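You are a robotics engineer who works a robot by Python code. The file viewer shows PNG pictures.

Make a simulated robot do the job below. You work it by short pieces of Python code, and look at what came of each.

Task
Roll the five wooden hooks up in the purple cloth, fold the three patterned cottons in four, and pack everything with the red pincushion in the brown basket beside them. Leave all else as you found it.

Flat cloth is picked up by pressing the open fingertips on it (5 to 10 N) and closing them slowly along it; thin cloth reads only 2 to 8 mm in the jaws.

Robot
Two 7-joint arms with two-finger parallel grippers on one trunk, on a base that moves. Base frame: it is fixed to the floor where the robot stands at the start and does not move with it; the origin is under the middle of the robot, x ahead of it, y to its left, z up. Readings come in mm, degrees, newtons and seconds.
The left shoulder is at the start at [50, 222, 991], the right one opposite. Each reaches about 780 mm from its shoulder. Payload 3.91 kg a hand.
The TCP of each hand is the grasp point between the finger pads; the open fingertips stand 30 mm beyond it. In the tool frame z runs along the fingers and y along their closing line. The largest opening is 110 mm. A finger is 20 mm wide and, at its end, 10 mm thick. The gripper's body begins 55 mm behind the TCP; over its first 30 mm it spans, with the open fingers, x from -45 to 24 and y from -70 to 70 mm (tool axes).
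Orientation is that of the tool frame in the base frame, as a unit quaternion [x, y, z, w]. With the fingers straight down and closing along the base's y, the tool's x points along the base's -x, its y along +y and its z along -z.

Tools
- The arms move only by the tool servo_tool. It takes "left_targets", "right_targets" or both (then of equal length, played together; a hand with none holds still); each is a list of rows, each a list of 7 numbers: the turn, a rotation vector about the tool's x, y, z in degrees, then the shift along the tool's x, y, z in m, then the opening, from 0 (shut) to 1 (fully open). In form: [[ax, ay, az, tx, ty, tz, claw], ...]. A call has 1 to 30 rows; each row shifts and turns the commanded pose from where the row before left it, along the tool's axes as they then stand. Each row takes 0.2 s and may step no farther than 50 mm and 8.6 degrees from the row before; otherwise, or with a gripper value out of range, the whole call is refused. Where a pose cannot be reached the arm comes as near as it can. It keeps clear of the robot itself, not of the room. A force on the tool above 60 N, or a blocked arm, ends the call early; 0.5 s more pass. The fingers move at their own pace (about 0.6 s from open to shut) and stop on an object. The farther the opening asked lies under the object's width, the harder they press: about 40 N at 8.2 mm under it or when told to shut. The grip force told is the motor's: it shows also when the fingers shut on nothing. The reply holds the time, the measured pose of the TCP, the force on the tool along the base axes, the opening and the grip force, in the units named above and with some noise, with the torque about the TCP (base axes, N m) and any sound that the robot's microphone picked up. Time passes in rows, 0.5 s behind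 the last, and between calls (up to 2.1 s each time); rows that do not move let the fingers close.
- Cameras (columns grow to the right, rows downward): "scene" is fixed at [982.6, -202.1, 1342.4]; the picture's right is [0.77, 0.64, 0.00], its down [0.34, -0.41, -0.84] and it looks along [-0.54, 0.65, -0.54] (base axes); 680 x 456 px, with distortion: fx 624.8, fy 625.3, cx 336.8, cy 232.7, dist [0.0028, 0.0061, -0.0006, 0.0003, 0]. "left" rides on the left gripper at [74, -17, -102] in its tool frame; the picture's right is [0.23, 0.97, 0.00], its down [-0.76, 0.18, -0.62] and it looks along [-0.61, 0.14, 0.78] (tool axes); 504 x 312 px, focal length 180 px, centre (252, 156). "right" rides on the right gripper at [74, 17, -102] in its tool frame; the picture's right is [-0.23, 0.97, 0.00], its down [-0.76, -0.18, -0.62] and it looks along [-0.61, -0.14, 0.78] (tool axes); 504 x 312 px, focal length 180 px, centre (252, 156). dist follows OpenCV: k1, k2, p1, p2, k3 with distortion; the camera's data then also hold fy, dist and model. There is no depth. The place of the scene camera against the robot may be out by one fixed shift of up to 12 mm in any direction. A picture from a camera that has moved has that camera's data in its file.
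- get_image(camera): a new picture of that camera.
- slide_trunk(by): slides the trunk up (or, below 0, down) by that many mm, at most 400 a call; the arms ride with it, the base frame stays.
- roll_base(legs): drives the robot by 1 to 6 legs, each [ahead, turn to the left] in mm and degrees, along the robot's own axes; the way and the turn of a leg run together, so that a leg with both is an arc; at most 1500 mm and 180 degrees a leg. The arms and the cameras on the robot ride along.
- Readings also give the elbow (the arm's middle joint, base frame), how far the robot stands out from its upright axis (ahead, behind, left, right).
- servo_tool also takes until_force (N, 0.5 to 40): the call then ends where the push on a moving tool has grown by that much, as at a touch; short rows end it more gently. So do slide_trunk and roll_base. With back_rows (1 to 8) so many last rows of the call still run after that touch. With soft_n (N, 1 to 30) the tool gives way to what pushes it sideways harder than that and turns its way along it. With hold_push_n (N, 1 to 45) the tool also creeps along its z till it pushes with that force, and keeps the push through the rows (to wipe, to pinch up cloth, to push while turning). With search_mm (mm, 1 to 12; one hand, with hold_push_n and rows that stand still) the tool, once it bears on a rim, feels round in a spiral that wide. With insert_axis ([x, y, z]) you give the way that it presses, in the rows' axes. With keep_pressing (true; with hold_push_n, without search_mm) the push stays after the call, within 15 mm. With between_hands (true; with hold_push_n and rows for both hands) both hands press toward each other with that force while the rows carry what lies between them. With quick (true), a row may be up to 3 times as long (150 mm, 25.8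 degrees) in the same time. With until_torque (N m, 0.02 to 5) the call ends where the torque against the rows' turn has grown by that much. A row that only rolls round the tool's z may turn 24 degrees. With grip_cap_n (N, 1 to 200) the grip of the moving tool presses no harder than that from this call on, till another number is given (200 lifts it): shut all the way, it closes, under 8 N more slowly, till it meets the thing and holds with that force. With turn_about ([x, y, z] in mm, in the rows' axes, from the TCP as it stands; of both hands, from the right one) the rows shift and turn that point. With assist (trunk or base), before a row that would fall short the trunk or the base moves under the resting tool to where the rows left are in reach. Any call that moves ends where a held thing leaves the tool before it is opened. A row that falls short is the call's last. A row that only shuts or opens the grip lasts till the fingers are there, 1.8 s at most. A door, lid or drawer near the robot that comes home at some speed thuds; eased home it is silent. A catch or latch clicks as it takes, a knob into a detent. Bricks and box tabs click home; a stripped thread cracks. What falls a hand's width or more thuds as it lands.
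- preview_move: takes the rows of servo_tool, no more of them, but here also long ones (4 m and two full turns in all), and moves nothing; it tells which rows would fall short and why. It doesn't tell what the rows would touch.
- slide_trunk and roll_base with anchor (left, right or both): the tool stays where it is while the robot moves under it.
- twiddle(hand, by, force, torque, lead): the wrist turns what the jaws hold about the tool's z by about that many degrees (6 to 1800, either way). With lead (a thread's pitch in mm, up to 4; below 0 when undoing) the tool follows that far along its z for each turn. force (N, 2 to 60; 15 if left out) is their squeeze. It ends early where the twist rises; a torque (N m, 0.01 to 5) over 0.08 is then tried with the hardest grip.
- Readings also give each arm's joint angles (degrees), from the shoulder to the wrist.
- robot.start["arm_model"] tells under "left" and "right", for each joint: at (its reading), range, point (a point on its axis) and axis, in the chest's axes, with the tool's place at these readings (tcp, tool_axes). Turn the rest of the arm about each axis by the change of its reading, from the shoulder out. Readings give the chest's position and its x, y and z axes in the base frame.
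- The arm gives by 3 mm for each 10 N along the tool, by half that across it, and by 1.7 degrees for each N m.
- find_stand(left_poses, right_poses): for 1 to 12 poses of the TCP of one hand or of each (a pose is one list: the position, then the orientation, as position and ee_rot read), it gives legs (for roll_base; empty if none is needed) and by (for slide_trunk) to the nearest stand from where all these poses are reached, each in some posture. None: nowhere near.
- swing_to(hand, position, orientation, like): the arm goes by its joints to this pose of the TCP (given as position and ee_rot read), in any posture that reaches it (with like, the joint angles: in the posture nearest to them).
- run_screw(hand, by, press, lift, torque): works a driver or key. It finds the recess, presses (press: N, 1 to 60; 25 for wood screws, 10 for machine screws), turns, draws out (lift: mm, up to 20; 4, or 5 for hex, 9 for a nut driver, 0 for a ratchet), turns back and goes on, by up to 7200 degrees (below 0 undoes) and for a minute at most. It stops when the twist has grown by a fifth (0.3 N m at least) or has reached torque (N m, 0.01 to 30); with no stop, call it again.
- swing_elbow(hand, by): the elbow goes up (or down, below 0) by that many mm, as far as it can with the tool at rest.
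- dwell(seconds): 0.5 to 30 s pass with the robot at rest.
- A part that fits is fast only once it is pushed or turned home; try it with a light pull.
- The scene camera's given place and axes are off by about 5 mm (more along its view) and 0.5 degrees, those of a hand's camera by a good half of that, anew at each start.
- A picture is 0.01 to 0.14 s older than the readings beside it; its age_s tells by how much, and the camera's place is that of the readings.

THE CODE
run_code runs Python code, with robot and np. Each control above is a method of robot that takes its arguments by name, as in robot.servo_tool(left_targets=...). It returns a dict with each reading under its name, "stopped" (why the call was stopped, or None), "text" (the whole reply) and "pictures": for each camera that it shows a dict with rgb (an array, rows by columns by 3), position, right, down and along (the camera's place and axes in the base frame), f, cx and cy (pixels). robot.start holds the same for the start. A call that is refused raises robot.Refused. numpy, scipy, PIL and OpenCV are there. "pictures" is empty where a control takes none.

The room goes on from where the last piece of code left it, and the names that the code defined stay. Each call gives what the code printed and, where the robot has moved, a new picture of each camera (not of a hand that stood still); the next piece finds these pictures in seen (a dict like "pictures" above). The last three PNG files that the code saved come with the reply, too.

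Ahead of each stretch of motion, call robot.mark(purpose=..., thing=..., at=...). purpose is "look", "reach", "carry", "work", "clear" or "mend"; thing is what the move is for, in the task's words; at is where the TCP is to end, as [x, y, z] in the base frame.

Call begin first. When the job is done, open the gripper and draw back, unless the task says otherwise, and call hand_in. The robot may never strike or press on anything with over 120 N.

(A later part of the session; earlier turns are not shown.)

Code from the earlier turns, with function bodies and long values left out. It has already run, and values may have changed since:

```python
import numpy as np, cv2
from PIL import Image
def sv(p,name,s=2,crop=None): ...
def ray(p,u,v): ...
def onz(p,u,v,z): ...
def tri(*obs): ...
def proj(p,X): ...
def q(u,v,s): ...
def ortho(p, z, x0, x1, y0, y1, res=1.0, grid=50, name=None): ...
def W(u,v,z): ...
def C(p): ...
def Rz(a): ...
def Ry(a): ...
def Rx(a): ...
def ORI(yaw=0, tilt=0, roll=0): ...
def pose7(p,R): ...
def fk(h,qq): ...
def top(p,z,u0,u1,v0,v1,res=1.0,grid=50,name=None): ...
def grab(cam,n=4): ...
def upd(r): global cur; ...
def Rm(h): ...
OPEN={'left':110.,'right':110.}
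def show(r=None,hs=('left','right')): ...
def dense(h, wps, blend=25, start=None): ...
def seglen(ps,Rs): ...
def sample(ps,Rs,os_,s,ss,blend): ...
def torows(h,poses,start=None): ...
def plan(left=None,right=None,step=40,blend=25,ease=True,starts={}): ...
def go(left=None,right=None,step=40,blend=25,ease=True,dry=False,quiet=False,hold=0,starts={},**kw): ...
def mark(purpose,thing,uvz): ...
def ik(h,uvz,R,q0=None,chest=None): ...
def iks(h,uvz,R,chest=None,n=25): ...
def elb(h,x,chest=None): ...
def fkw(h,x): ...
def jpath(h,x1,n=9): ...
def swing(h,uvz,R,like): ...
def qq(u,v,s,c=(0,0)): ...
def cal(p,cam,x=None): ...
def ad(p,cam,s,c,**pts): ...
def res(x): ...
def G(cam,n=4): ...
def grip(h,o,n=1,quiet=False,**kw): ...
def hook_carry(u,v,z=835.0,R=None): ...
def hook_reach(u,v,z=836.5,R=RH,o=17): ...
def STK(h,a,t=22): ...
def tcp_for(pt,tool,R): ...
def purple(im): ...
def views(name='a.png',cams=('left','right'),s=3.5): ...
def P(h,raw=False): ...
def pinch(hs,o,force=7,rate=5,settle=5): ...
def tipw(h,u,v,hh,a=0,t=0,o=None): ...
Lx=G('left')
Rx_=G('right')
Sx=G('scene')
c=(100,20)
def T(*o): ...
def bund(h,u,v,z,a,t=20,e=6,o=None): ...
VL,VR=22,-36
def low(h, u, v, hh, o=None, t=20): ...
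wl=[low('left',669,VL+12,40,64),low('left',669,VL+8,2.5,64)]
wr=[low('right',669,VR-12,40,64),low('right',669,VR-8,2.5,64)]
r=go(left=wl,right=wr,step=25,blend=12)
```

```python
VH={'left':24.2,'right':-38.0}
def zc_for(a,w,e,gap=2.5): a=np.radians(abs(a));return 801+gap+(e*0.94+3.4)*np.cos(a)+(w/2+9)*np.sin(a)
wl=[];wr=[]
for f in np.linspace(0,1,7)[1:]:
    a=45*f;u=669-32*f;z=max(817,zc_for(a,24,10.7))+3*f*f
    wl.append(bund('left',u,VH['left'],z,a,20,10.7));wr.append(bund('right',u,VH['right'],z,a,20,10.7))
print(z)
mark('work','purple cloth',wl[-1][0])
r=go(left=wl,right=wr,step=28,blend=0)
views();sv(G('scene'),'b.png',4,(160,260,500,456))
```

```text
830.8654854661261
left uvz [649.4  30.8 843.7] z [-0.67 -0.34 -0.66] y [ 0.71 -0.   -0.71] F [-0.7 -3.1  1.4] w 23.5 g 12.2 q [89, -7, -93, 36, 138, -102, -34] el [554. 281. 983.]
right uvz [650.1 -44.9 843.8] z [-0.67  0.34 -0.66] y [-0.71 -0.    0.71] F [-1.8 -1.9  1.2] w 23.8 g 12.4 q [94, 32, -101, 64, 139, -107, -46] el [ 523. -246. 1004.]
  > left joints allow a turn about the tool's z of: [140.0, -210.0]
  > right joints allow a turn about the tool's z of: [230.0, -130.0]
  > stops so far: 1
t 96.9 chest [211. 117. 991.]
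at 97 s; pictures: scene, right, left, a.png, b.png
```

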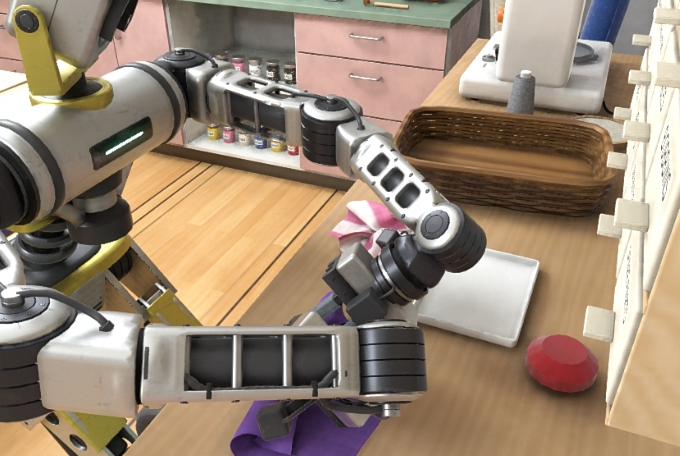

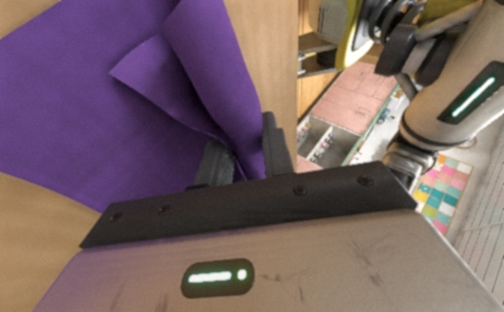

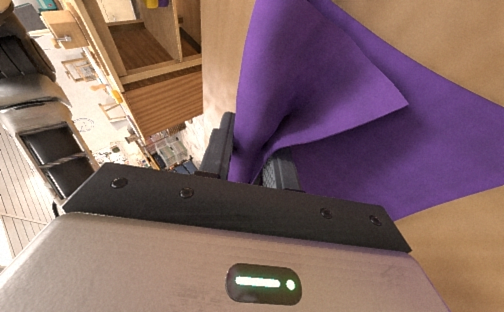

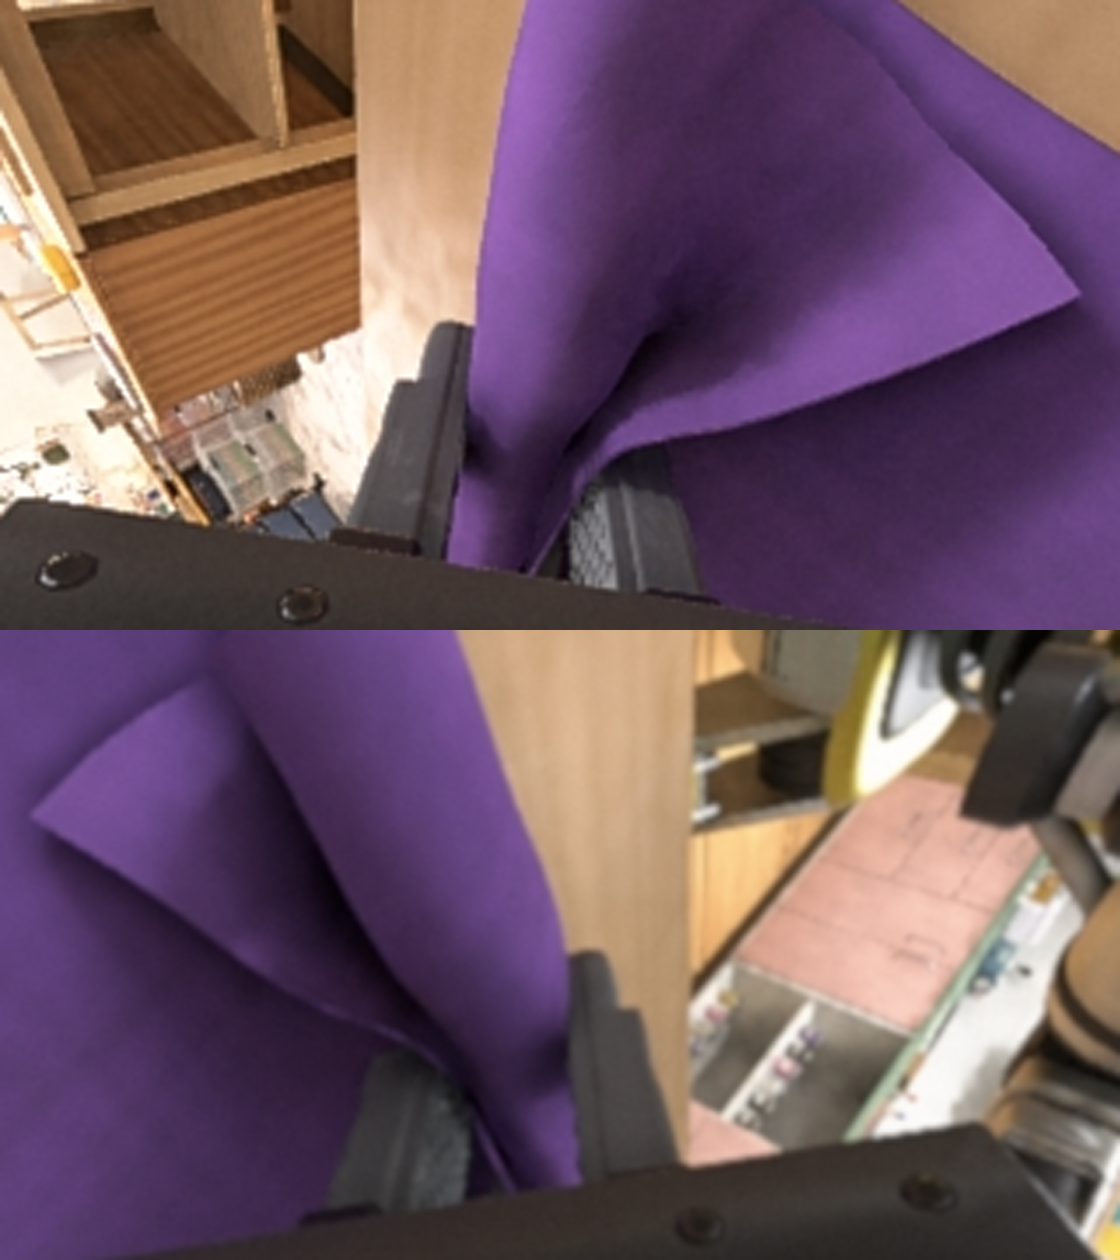

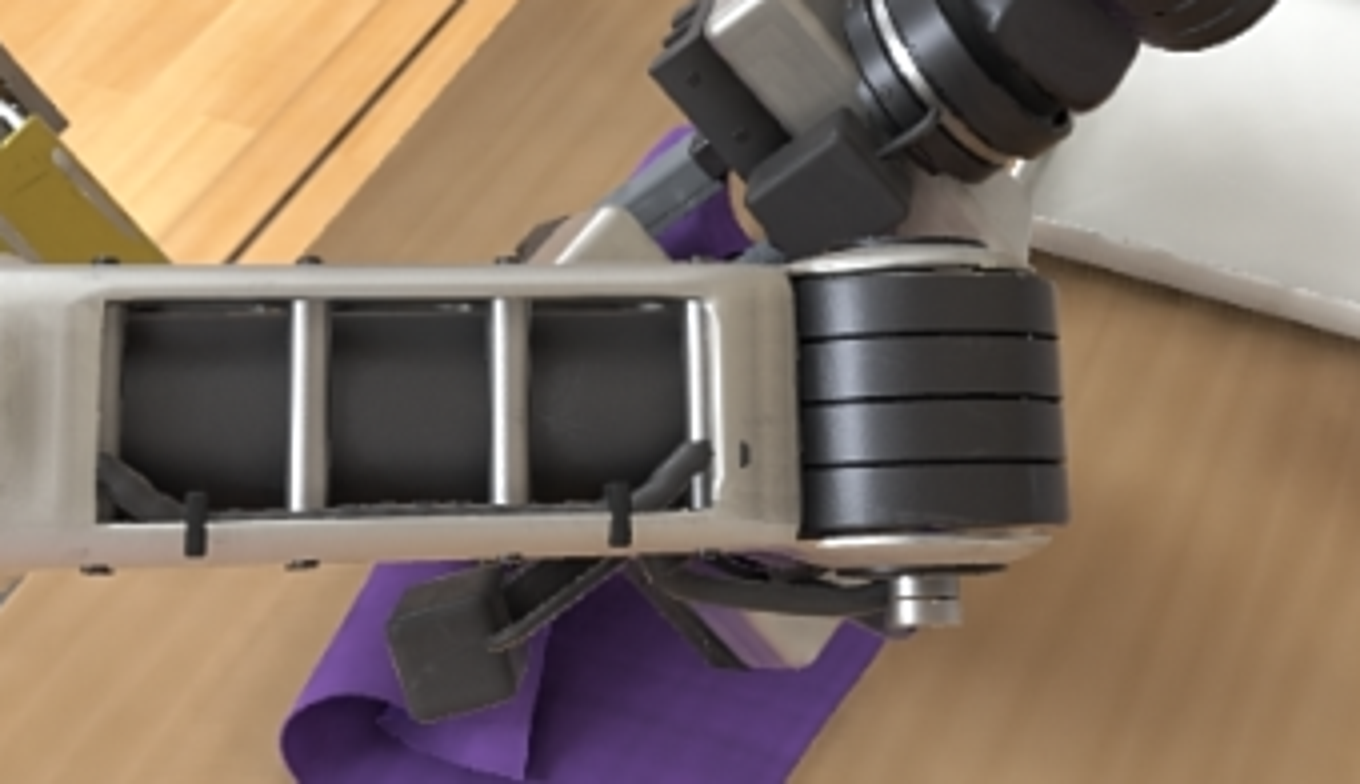

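```python
def regrip_path(h,u,z,a0,a1,e0,e1,o0,o1,back=-27):
    v=VH[h];w=[bund(h,u,v,z,a0,20,e0-12,o0),bund(h,u,v,z+2,a0-6,20,back,o1)]
    for f in (.33,.66): w.append(bund(h,u,v,z+3,a0+(a1-a0)*f,20,back-2,o1))
    w+=[bund(h,u,v,z+1,a1+4,20,back,o1),bund(h,u,v,z,a1,20,-8,o1),bund(h,u,v,z,a1,20,e1,o1)]
    return w
w=regrip_path('right',638,832,45,-42,10.7,6,38,48)
go(right=w,step=42,blend=8,dry=True)
mark('reach','purple cloth',w[-1][0])
grip('right',33,quiet=True)
r=go(right=w,step=42,blend=8)
views();sv(G('scene'),'b.png',4,(160,260,500,456))
```

```text
14 rows: every row is in reach
right uvz [623.1 -46.2 848.6] z [ 0.63  0.35 -0.69] y [-0.74  0.   -0.67] F [-0.5 -2.   1.1] w 47.6 g 0.0 q [102, 68, -106, 139, 52, -52, -12] el [ 388. -374. 1013.]
  > right joints allow a turn about the tool's z of: [190.0, -180.0]
  > stops so far: 1
t 101.0 chest [211. 117. 992.]
at 101 s; pictures: scene, right, a.png, b.png
```

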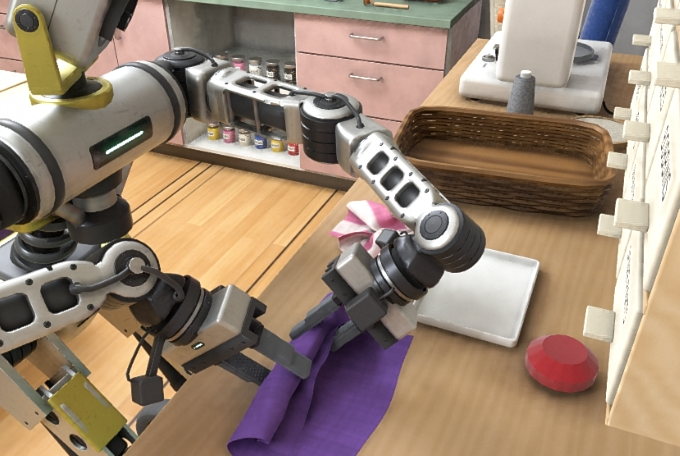

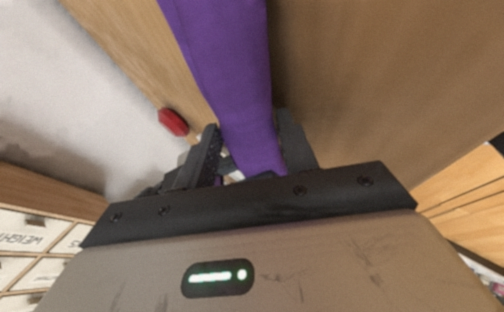

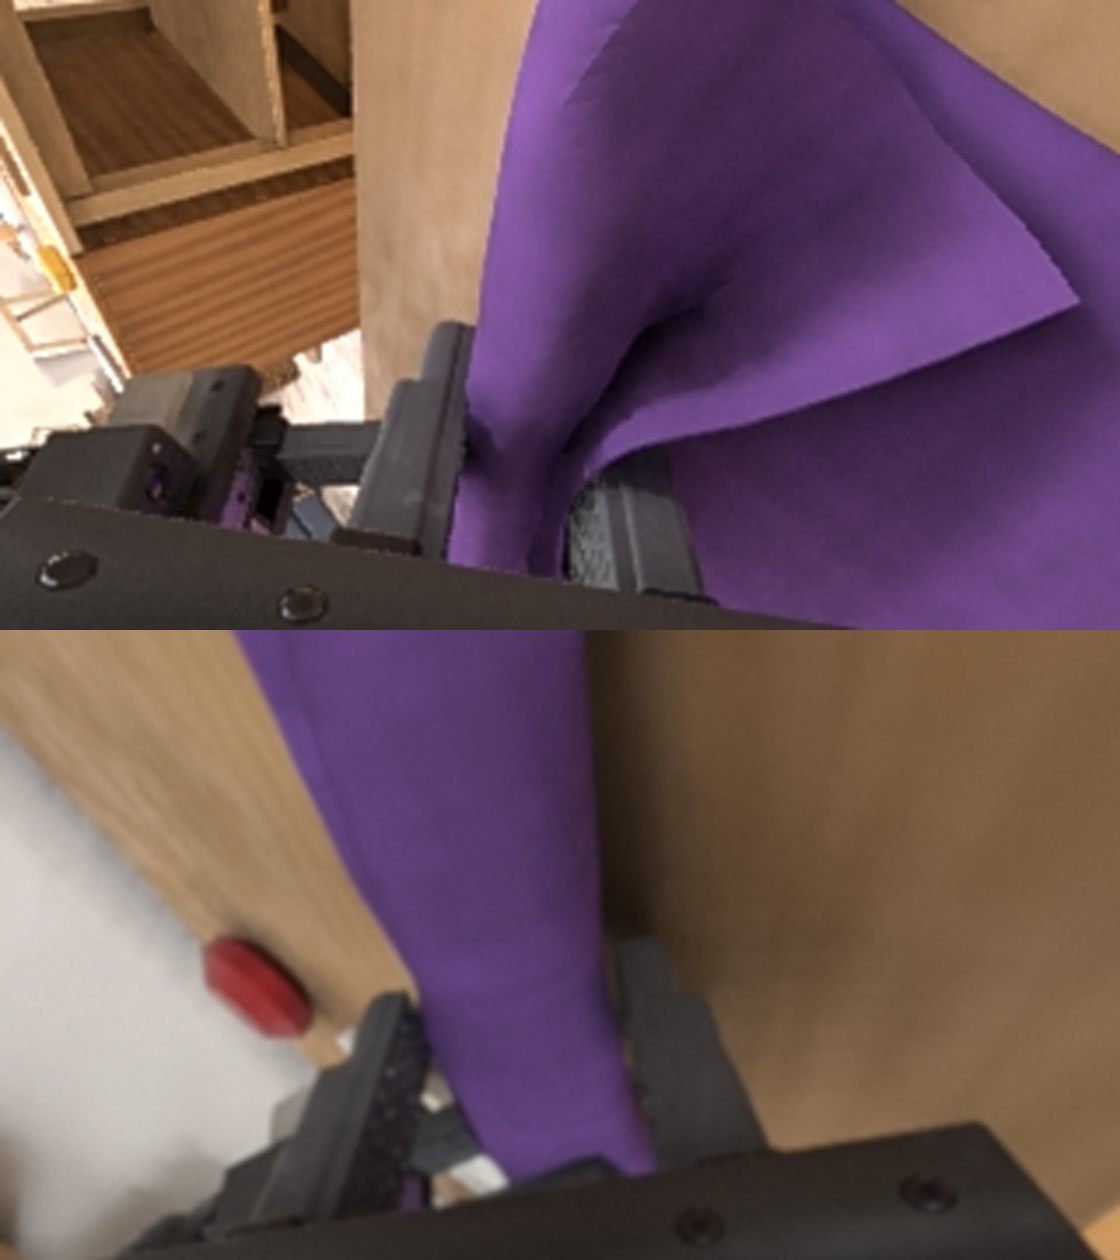

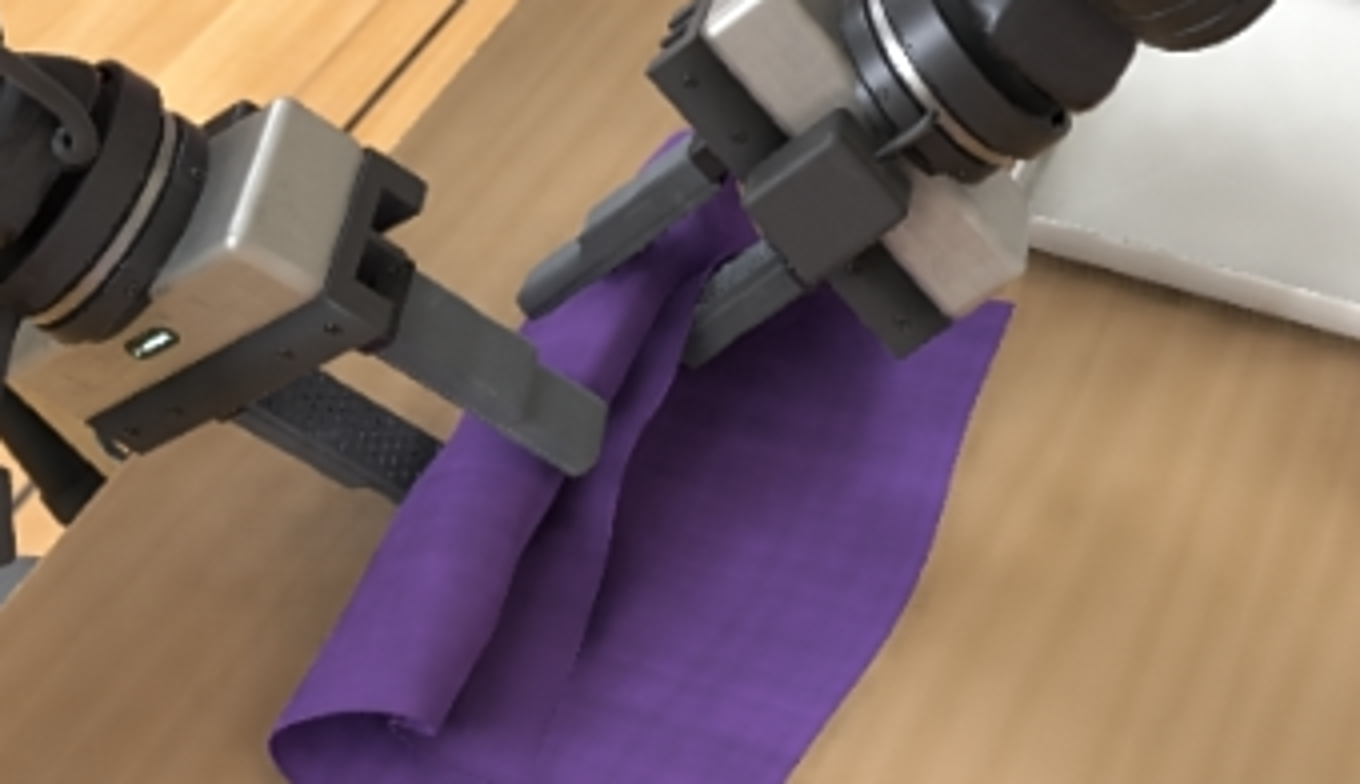

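```python
mark('work','purple cloth',bund('right',638,VH['right'],833,-42,20,11)[0])
go(right=[bund('right',638,VH['right'],833,-42,20,11,38)],step=2.5,ease=False,quiet=True)
grip('right',22,grip_cap_n=12);show(hs=('left',))
views();sv(G('scene'),'b.png',4,(160,260,500,456))
```

```text
right uvz [625.6 -45.2 846.4] z [ 0.62  0.34 -0.7 ] y [-0.75 -0.01 -0.67] F [-1.3 -2.5  0.9] w 34.7 g 9.1 q [102, 67, -106, 138, 53, -53, -13] el [ 393. -373. 1014.]
  > right joints allow a turn about the tool's z of: [190.0, -180.0]
  > stops so far: 1
t 102.5 chest [211. 117. 992.]
left uvz [649.4  30.8 843.2] z [-0.66 -0.34 -0.67] y [ 0.71  0.   -0.7 ] F [-0.5 -1.9  1.9] w 23.5 g 12.4 q [90, -7, -96, 36, 140, -101, -34] el [554. 281. 987.]
  > right joints allow a turn about the tool's z of: [190.0, -180.0]
  > stops so far: 1
t 102.5 chest [211. 117. 992.]
at 103 s; pictures: scene, right, a.png, b.png
```

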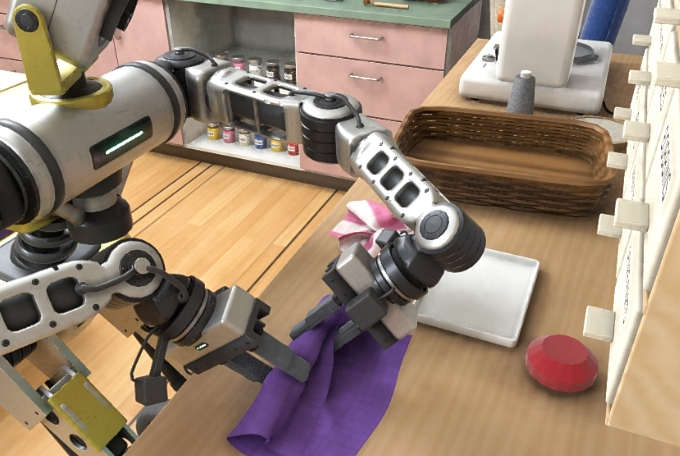

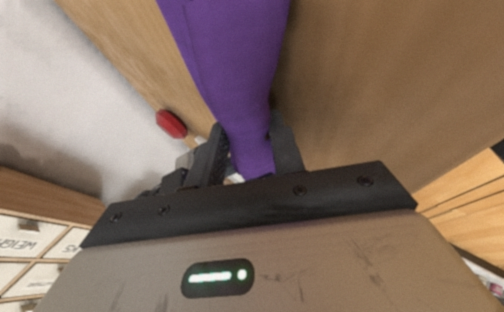

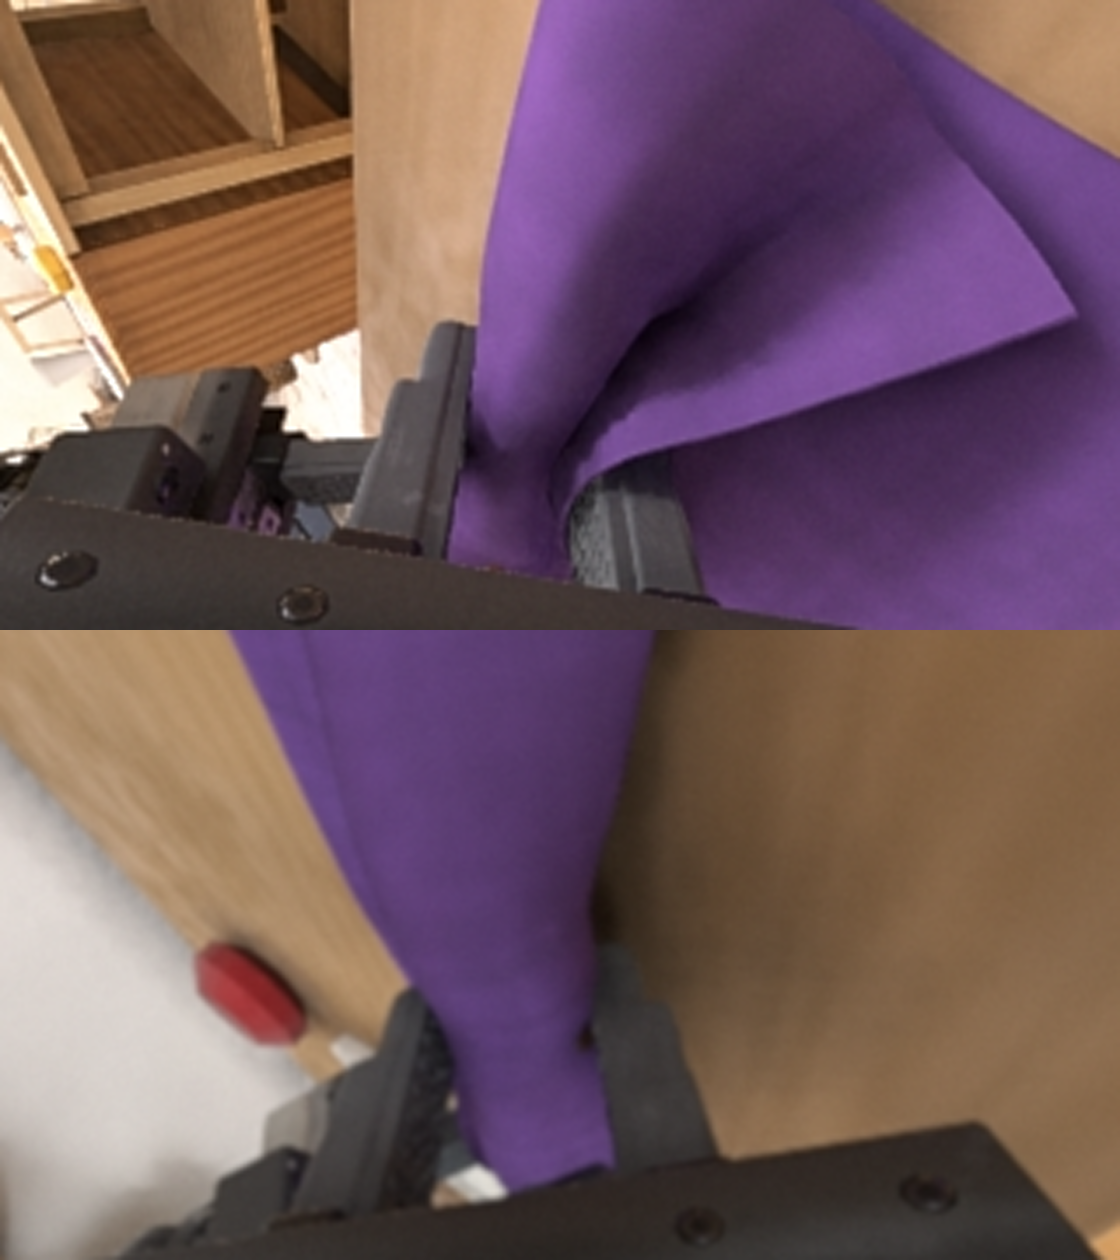

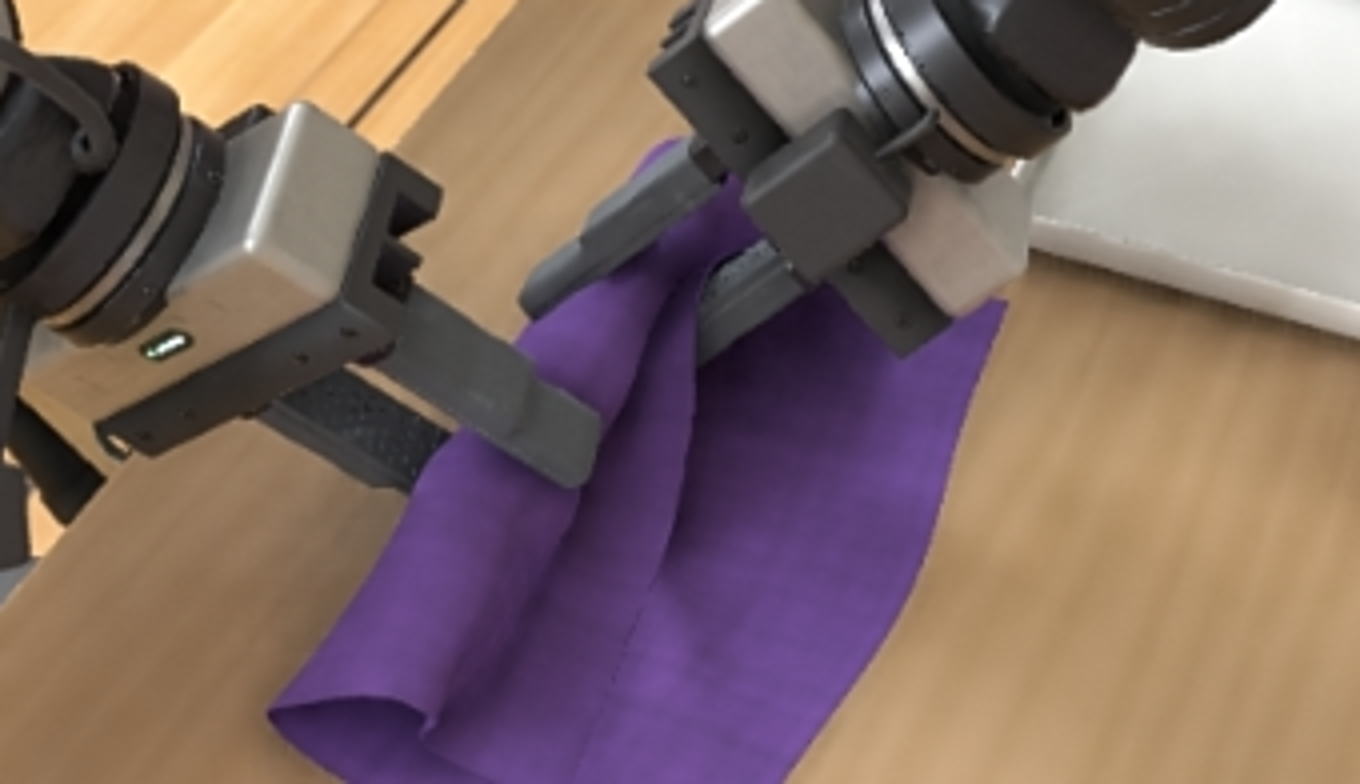

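```python
def stroke(h,o,u0,u1,z0,z1,a0,a1,e,w,ao0,ao1,eo0,o_open=50,e_in=-8,ofirst=36):
    # h turns the bundle a0->a1, the other hand o goes back ao0->ao1
    wh=[];wo=[];n=8
    wh.append(bund(h,u0,VH[h],z0,a0,20,e));wo.append(bund(o,u0,VH[o],z0+2,ao0-3,20,-26,ofirst))
    for f in np.linspace(0,1,n+1)[1:]:
        a=a0+(a1-a0)*f;u=u0+(u1-u0)*f
        lo=max(818,zc_for(a,w,e));z=max(lo,z0-(z0-818)*min(1,f*3)) if f<.5 else max(lo,z1-(z1-818)*min(1,(1-f)*3))
        wh.append(bund(h,u,VH[h],z,a,20,e))
        wo.append(bund(o,u,VH[o],max(z,826)+2 if f<1 else z,ao0-3+(ao1-ao0+3)*f,20,-30,o_open))
    wh.append(wh[-1]);wo.append(bund(o,u1,VH[o],z1,ao1,20,e_in,o_open))
    return {h:wh,o:wo}
w=stroke('right','left',638,638,833,834,-42,48,11,30,45,-46,10.7,e_in=-14)
go(**w,step=36,blend=6,dry=True)
mark('work','purple cloth',w['right'][-1][0])
grip('left',33,quiet=True)
r=go(**w,step=36,blend=6)
views();sv(G('scene'),'b.png',4,(160,260,500,456))
```

```text
17 rows: every row is in reach
left uvz [608.3  39.7 863.1] z [ 0.67 -0.34 -0.66] y [ 0.7  -0.    0.72] F [-0.7 -1.9 -0.4] w 50.4 g 0.1 q [122, 5, -116, 122, 51, -59, 38] el [ 519.  344. 1144.]
right uvz [651.3 -44.5 846. ] z [-0.7   0.34 -0.63] y [-0.67  0.    0.74] F [-2.4 -1.5 -1.2] w 22.1 g 0.1 q [94, 30, -104, 61, 142, -110, -46] el [ 528. -237. 1005.]
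  > left joints allow a turn about the tool's z of: [100.0, -220.0]
  > right joints allow a turn about the tool's z of: [230.0, -130.0]
  > stops so far: 1
t 108.3 chest [211. 117. 992.]
at 108 s; pictures: scene, right, left, a.png, b.png
```

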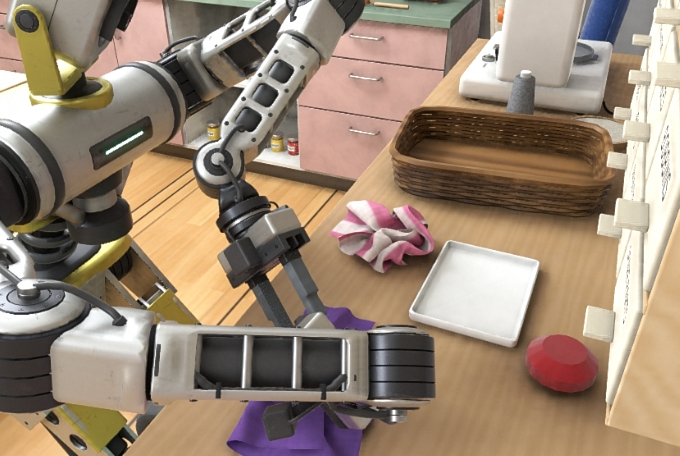

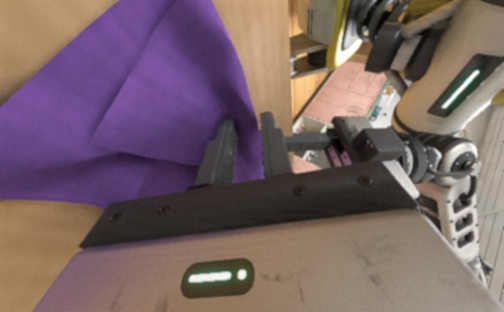

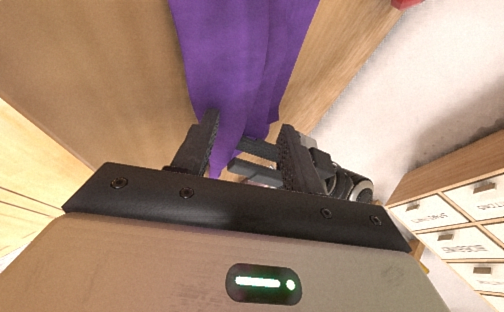

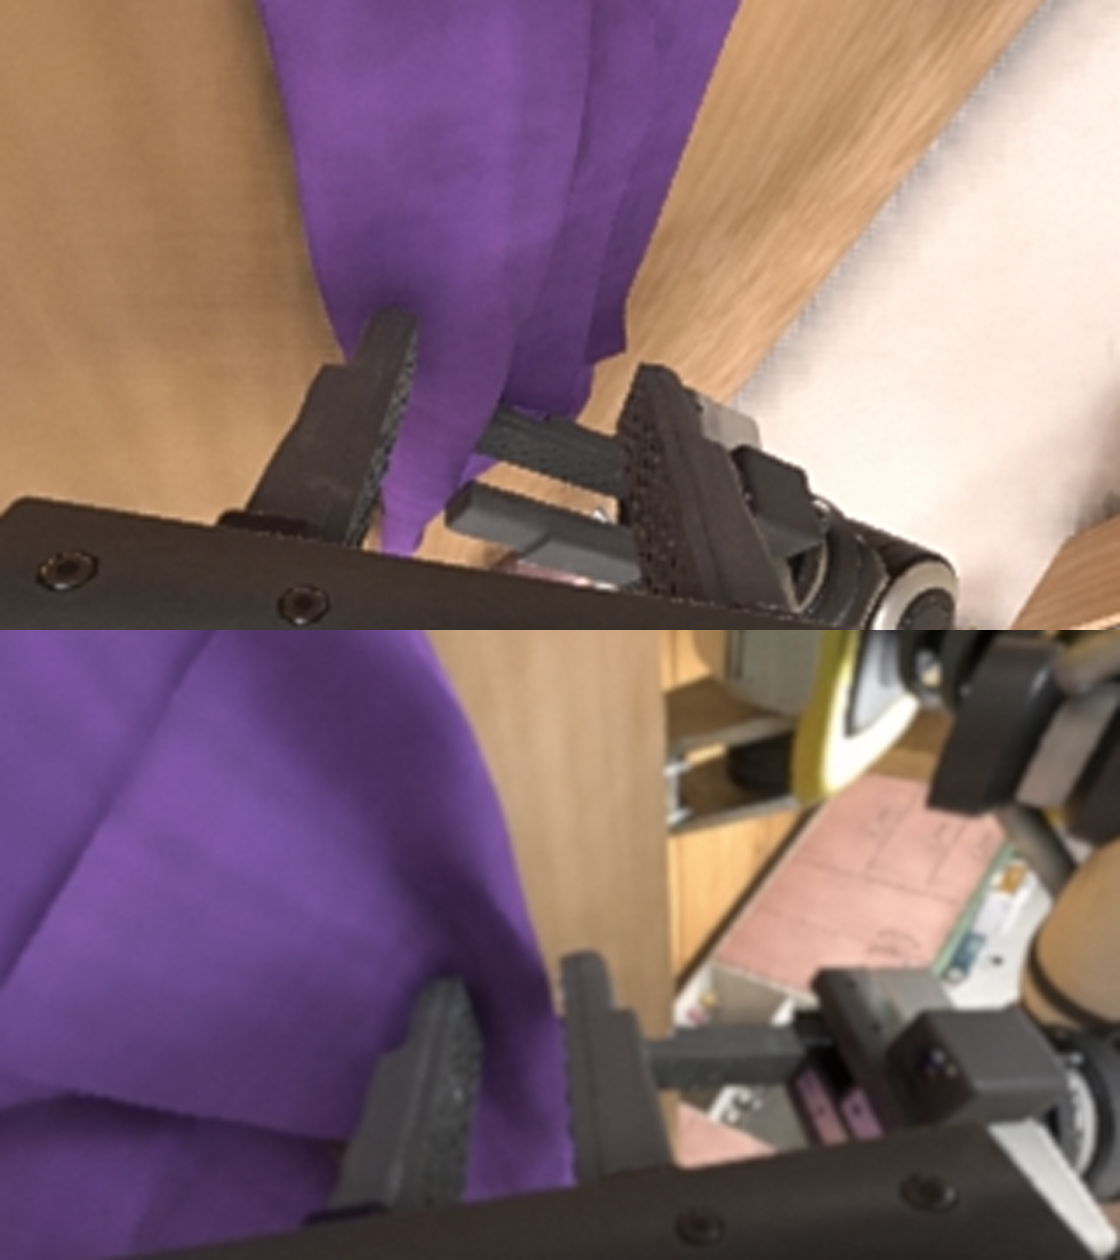

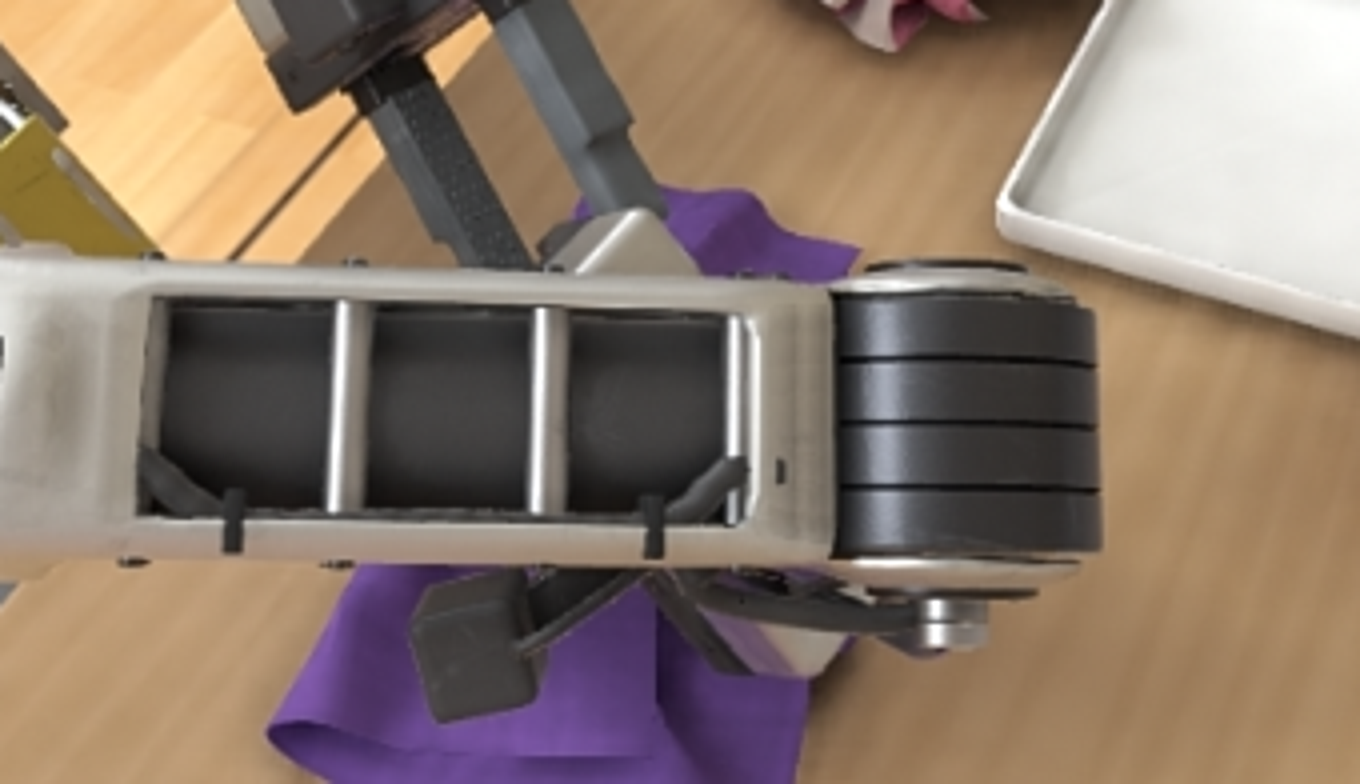

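```python
mark('mend','purple cloth',tipw('right',640,-110,70,0,20)[0])
go(left=[tipw('left',620,45,50,-35,20,60),tipw('left',640,85,75,0,20,70)],right=[tipw('right',660,-48,55,42,20,30),tipw('right',640,-115,75,0,20,70)],step=40,blend=15)
Lx=G('left');Rx_=G('right');Sx=G('scene')
views();sv(Sx,'b.png',4,(160,260,500,456))
Image.fromarray(np.hstack([top(x,812,560,780,-170,150,0.6,20) for x in (Lx,Rx_,Sx)])).save('c.png')
```

```text
left uvz [639.6  94.8 903.8] z [ 0.   -0.35 -0.94] y [1. 0. 0.] F [-1.6 -1.5 -0.9] w 69.2 g 0.1 q [115, 20, -105, 94, 120, -64, -22] el [ 523.  424. 1108.]
right uvz [ 639.8 -125.3  903.5] z [ 0.    0.35 -0.94] y [-1. -0. -0.] F [-1.4  0.5 -0.7] w 70.3 g 0.2 q [111, 62, -100, 102, 117, -83, -50] el [ 408. -359. 1046.]
  > left joints allow a turn about the tool's z of: [150.0, -220.0]
  > right joints allow a turn about the tool's z of: [230.0, -120.0]
  > stops so far: 1
t 110.6 chest [211. 117. 993.]
at 111 s; pictures: scene, right, left, a.png, b.png, c.png
```

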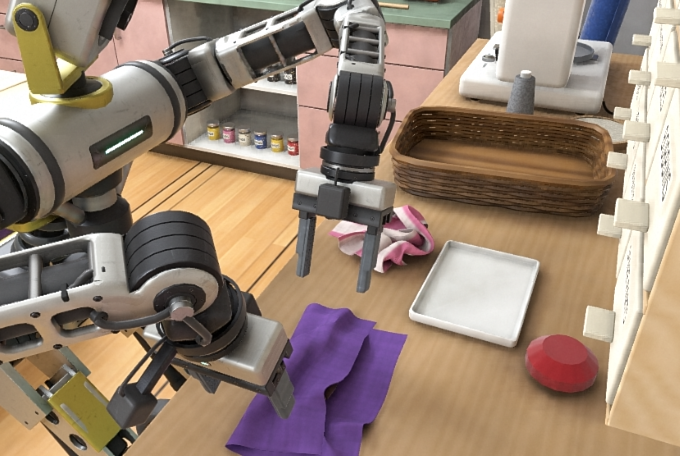

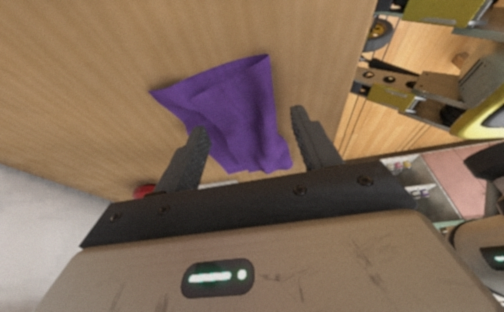

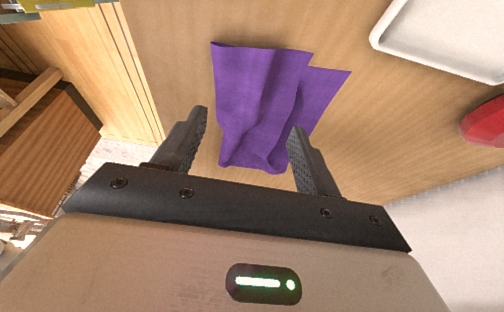

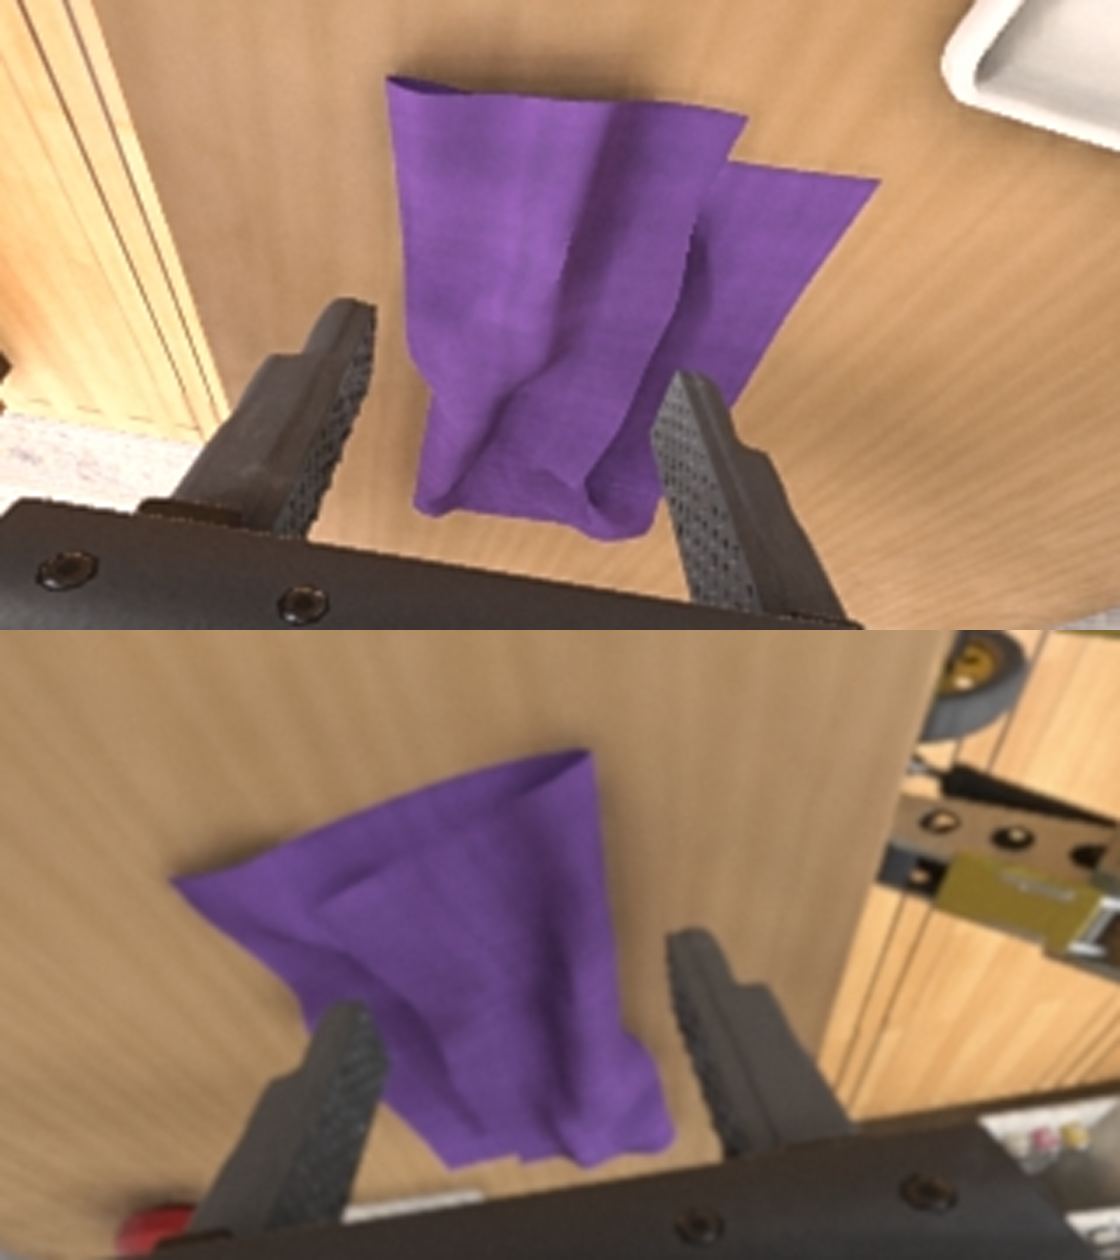

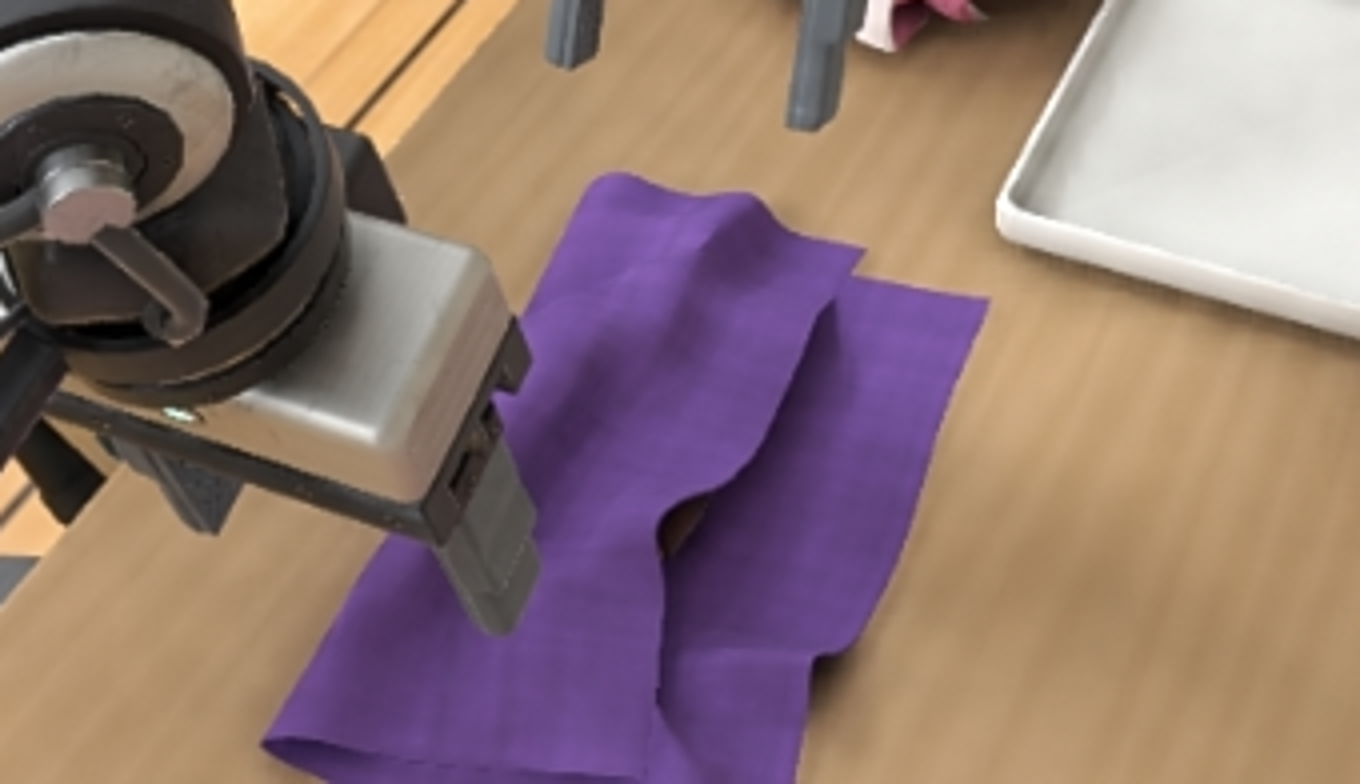

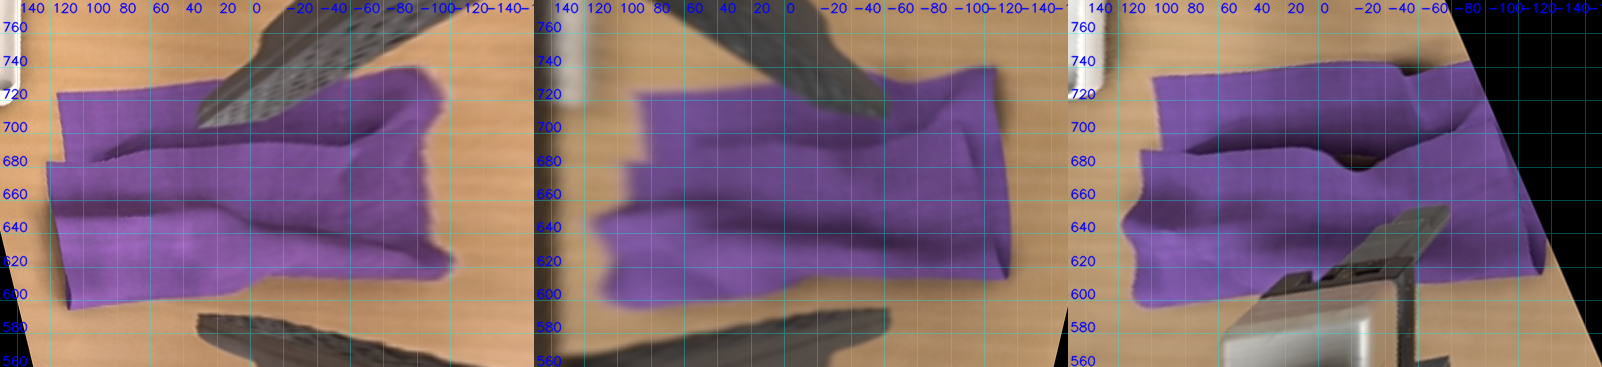

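```python
Rs=STK('left',3,8)
def sw(o,hh): return (tcp_for((716,-8,801+hh),(10,o/2+10,30),Rs),Rs,o)
mark('mend','wooden hooks',sw(0,0)[0])
go(left=[(sw(0,55)[0]+[-10,20,0],Rs,0),sw(0,35),sw(0,3)],blend=12,quiet=True)
r=go(left=[sw(0,-1.2)],step=2,ease=False)
go(left=[sw(74,-1.2)],step=4,ease=False)
views();sv(G('scene'),'b.png',4,(160,260,500,456))
```

```text
STOPPED: stopped in row 4 (left hand): the force on the tool passed its limit at 92 N (the readings are from after the stop); the commanded pose is now the measured one
left uvz [710.4 -12.6 843.2] z [-0.06 -0.14 -0.99] y [ 1.    0.   -0.06] F [-1.8 -1.2  1.4] w 34.2 g 0.0 q [102, -17, -108, 39, 121, -82, -37] el [ 536.  234. 1043.]
  > left joints allow a turn about the tool's z of: [130.0, -210.0]
  > stops so far: 2, the hardest at 92 N
  > stopped in row 4 (left hand): the force on the tool passed its limit at 92 N (the readings are from after the stop); the commanded pose is now the measured one
t 113.5 chest [211. 117. 992.]
left uvz [672.9 -12.7 842. ] z [-0.05 -0.15 -0.99] y [ 1.    0.01 -0.06] F [ 4.7 -1.7 16.7] w 73.9 g 0.1 q [105, -10, -107, 57, 120, -76, -27] el [ 542.  264. 1060.]
  > left joints allow a turn about the tool's z of: [150.0, -210.0]
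  > stops so far: 2, the hardest at 92 N
t 116.0 chest [210. 117. 992.]
at 118 s; hardest force stop 92 N; pictures: scene, left, a.png, b.png
```

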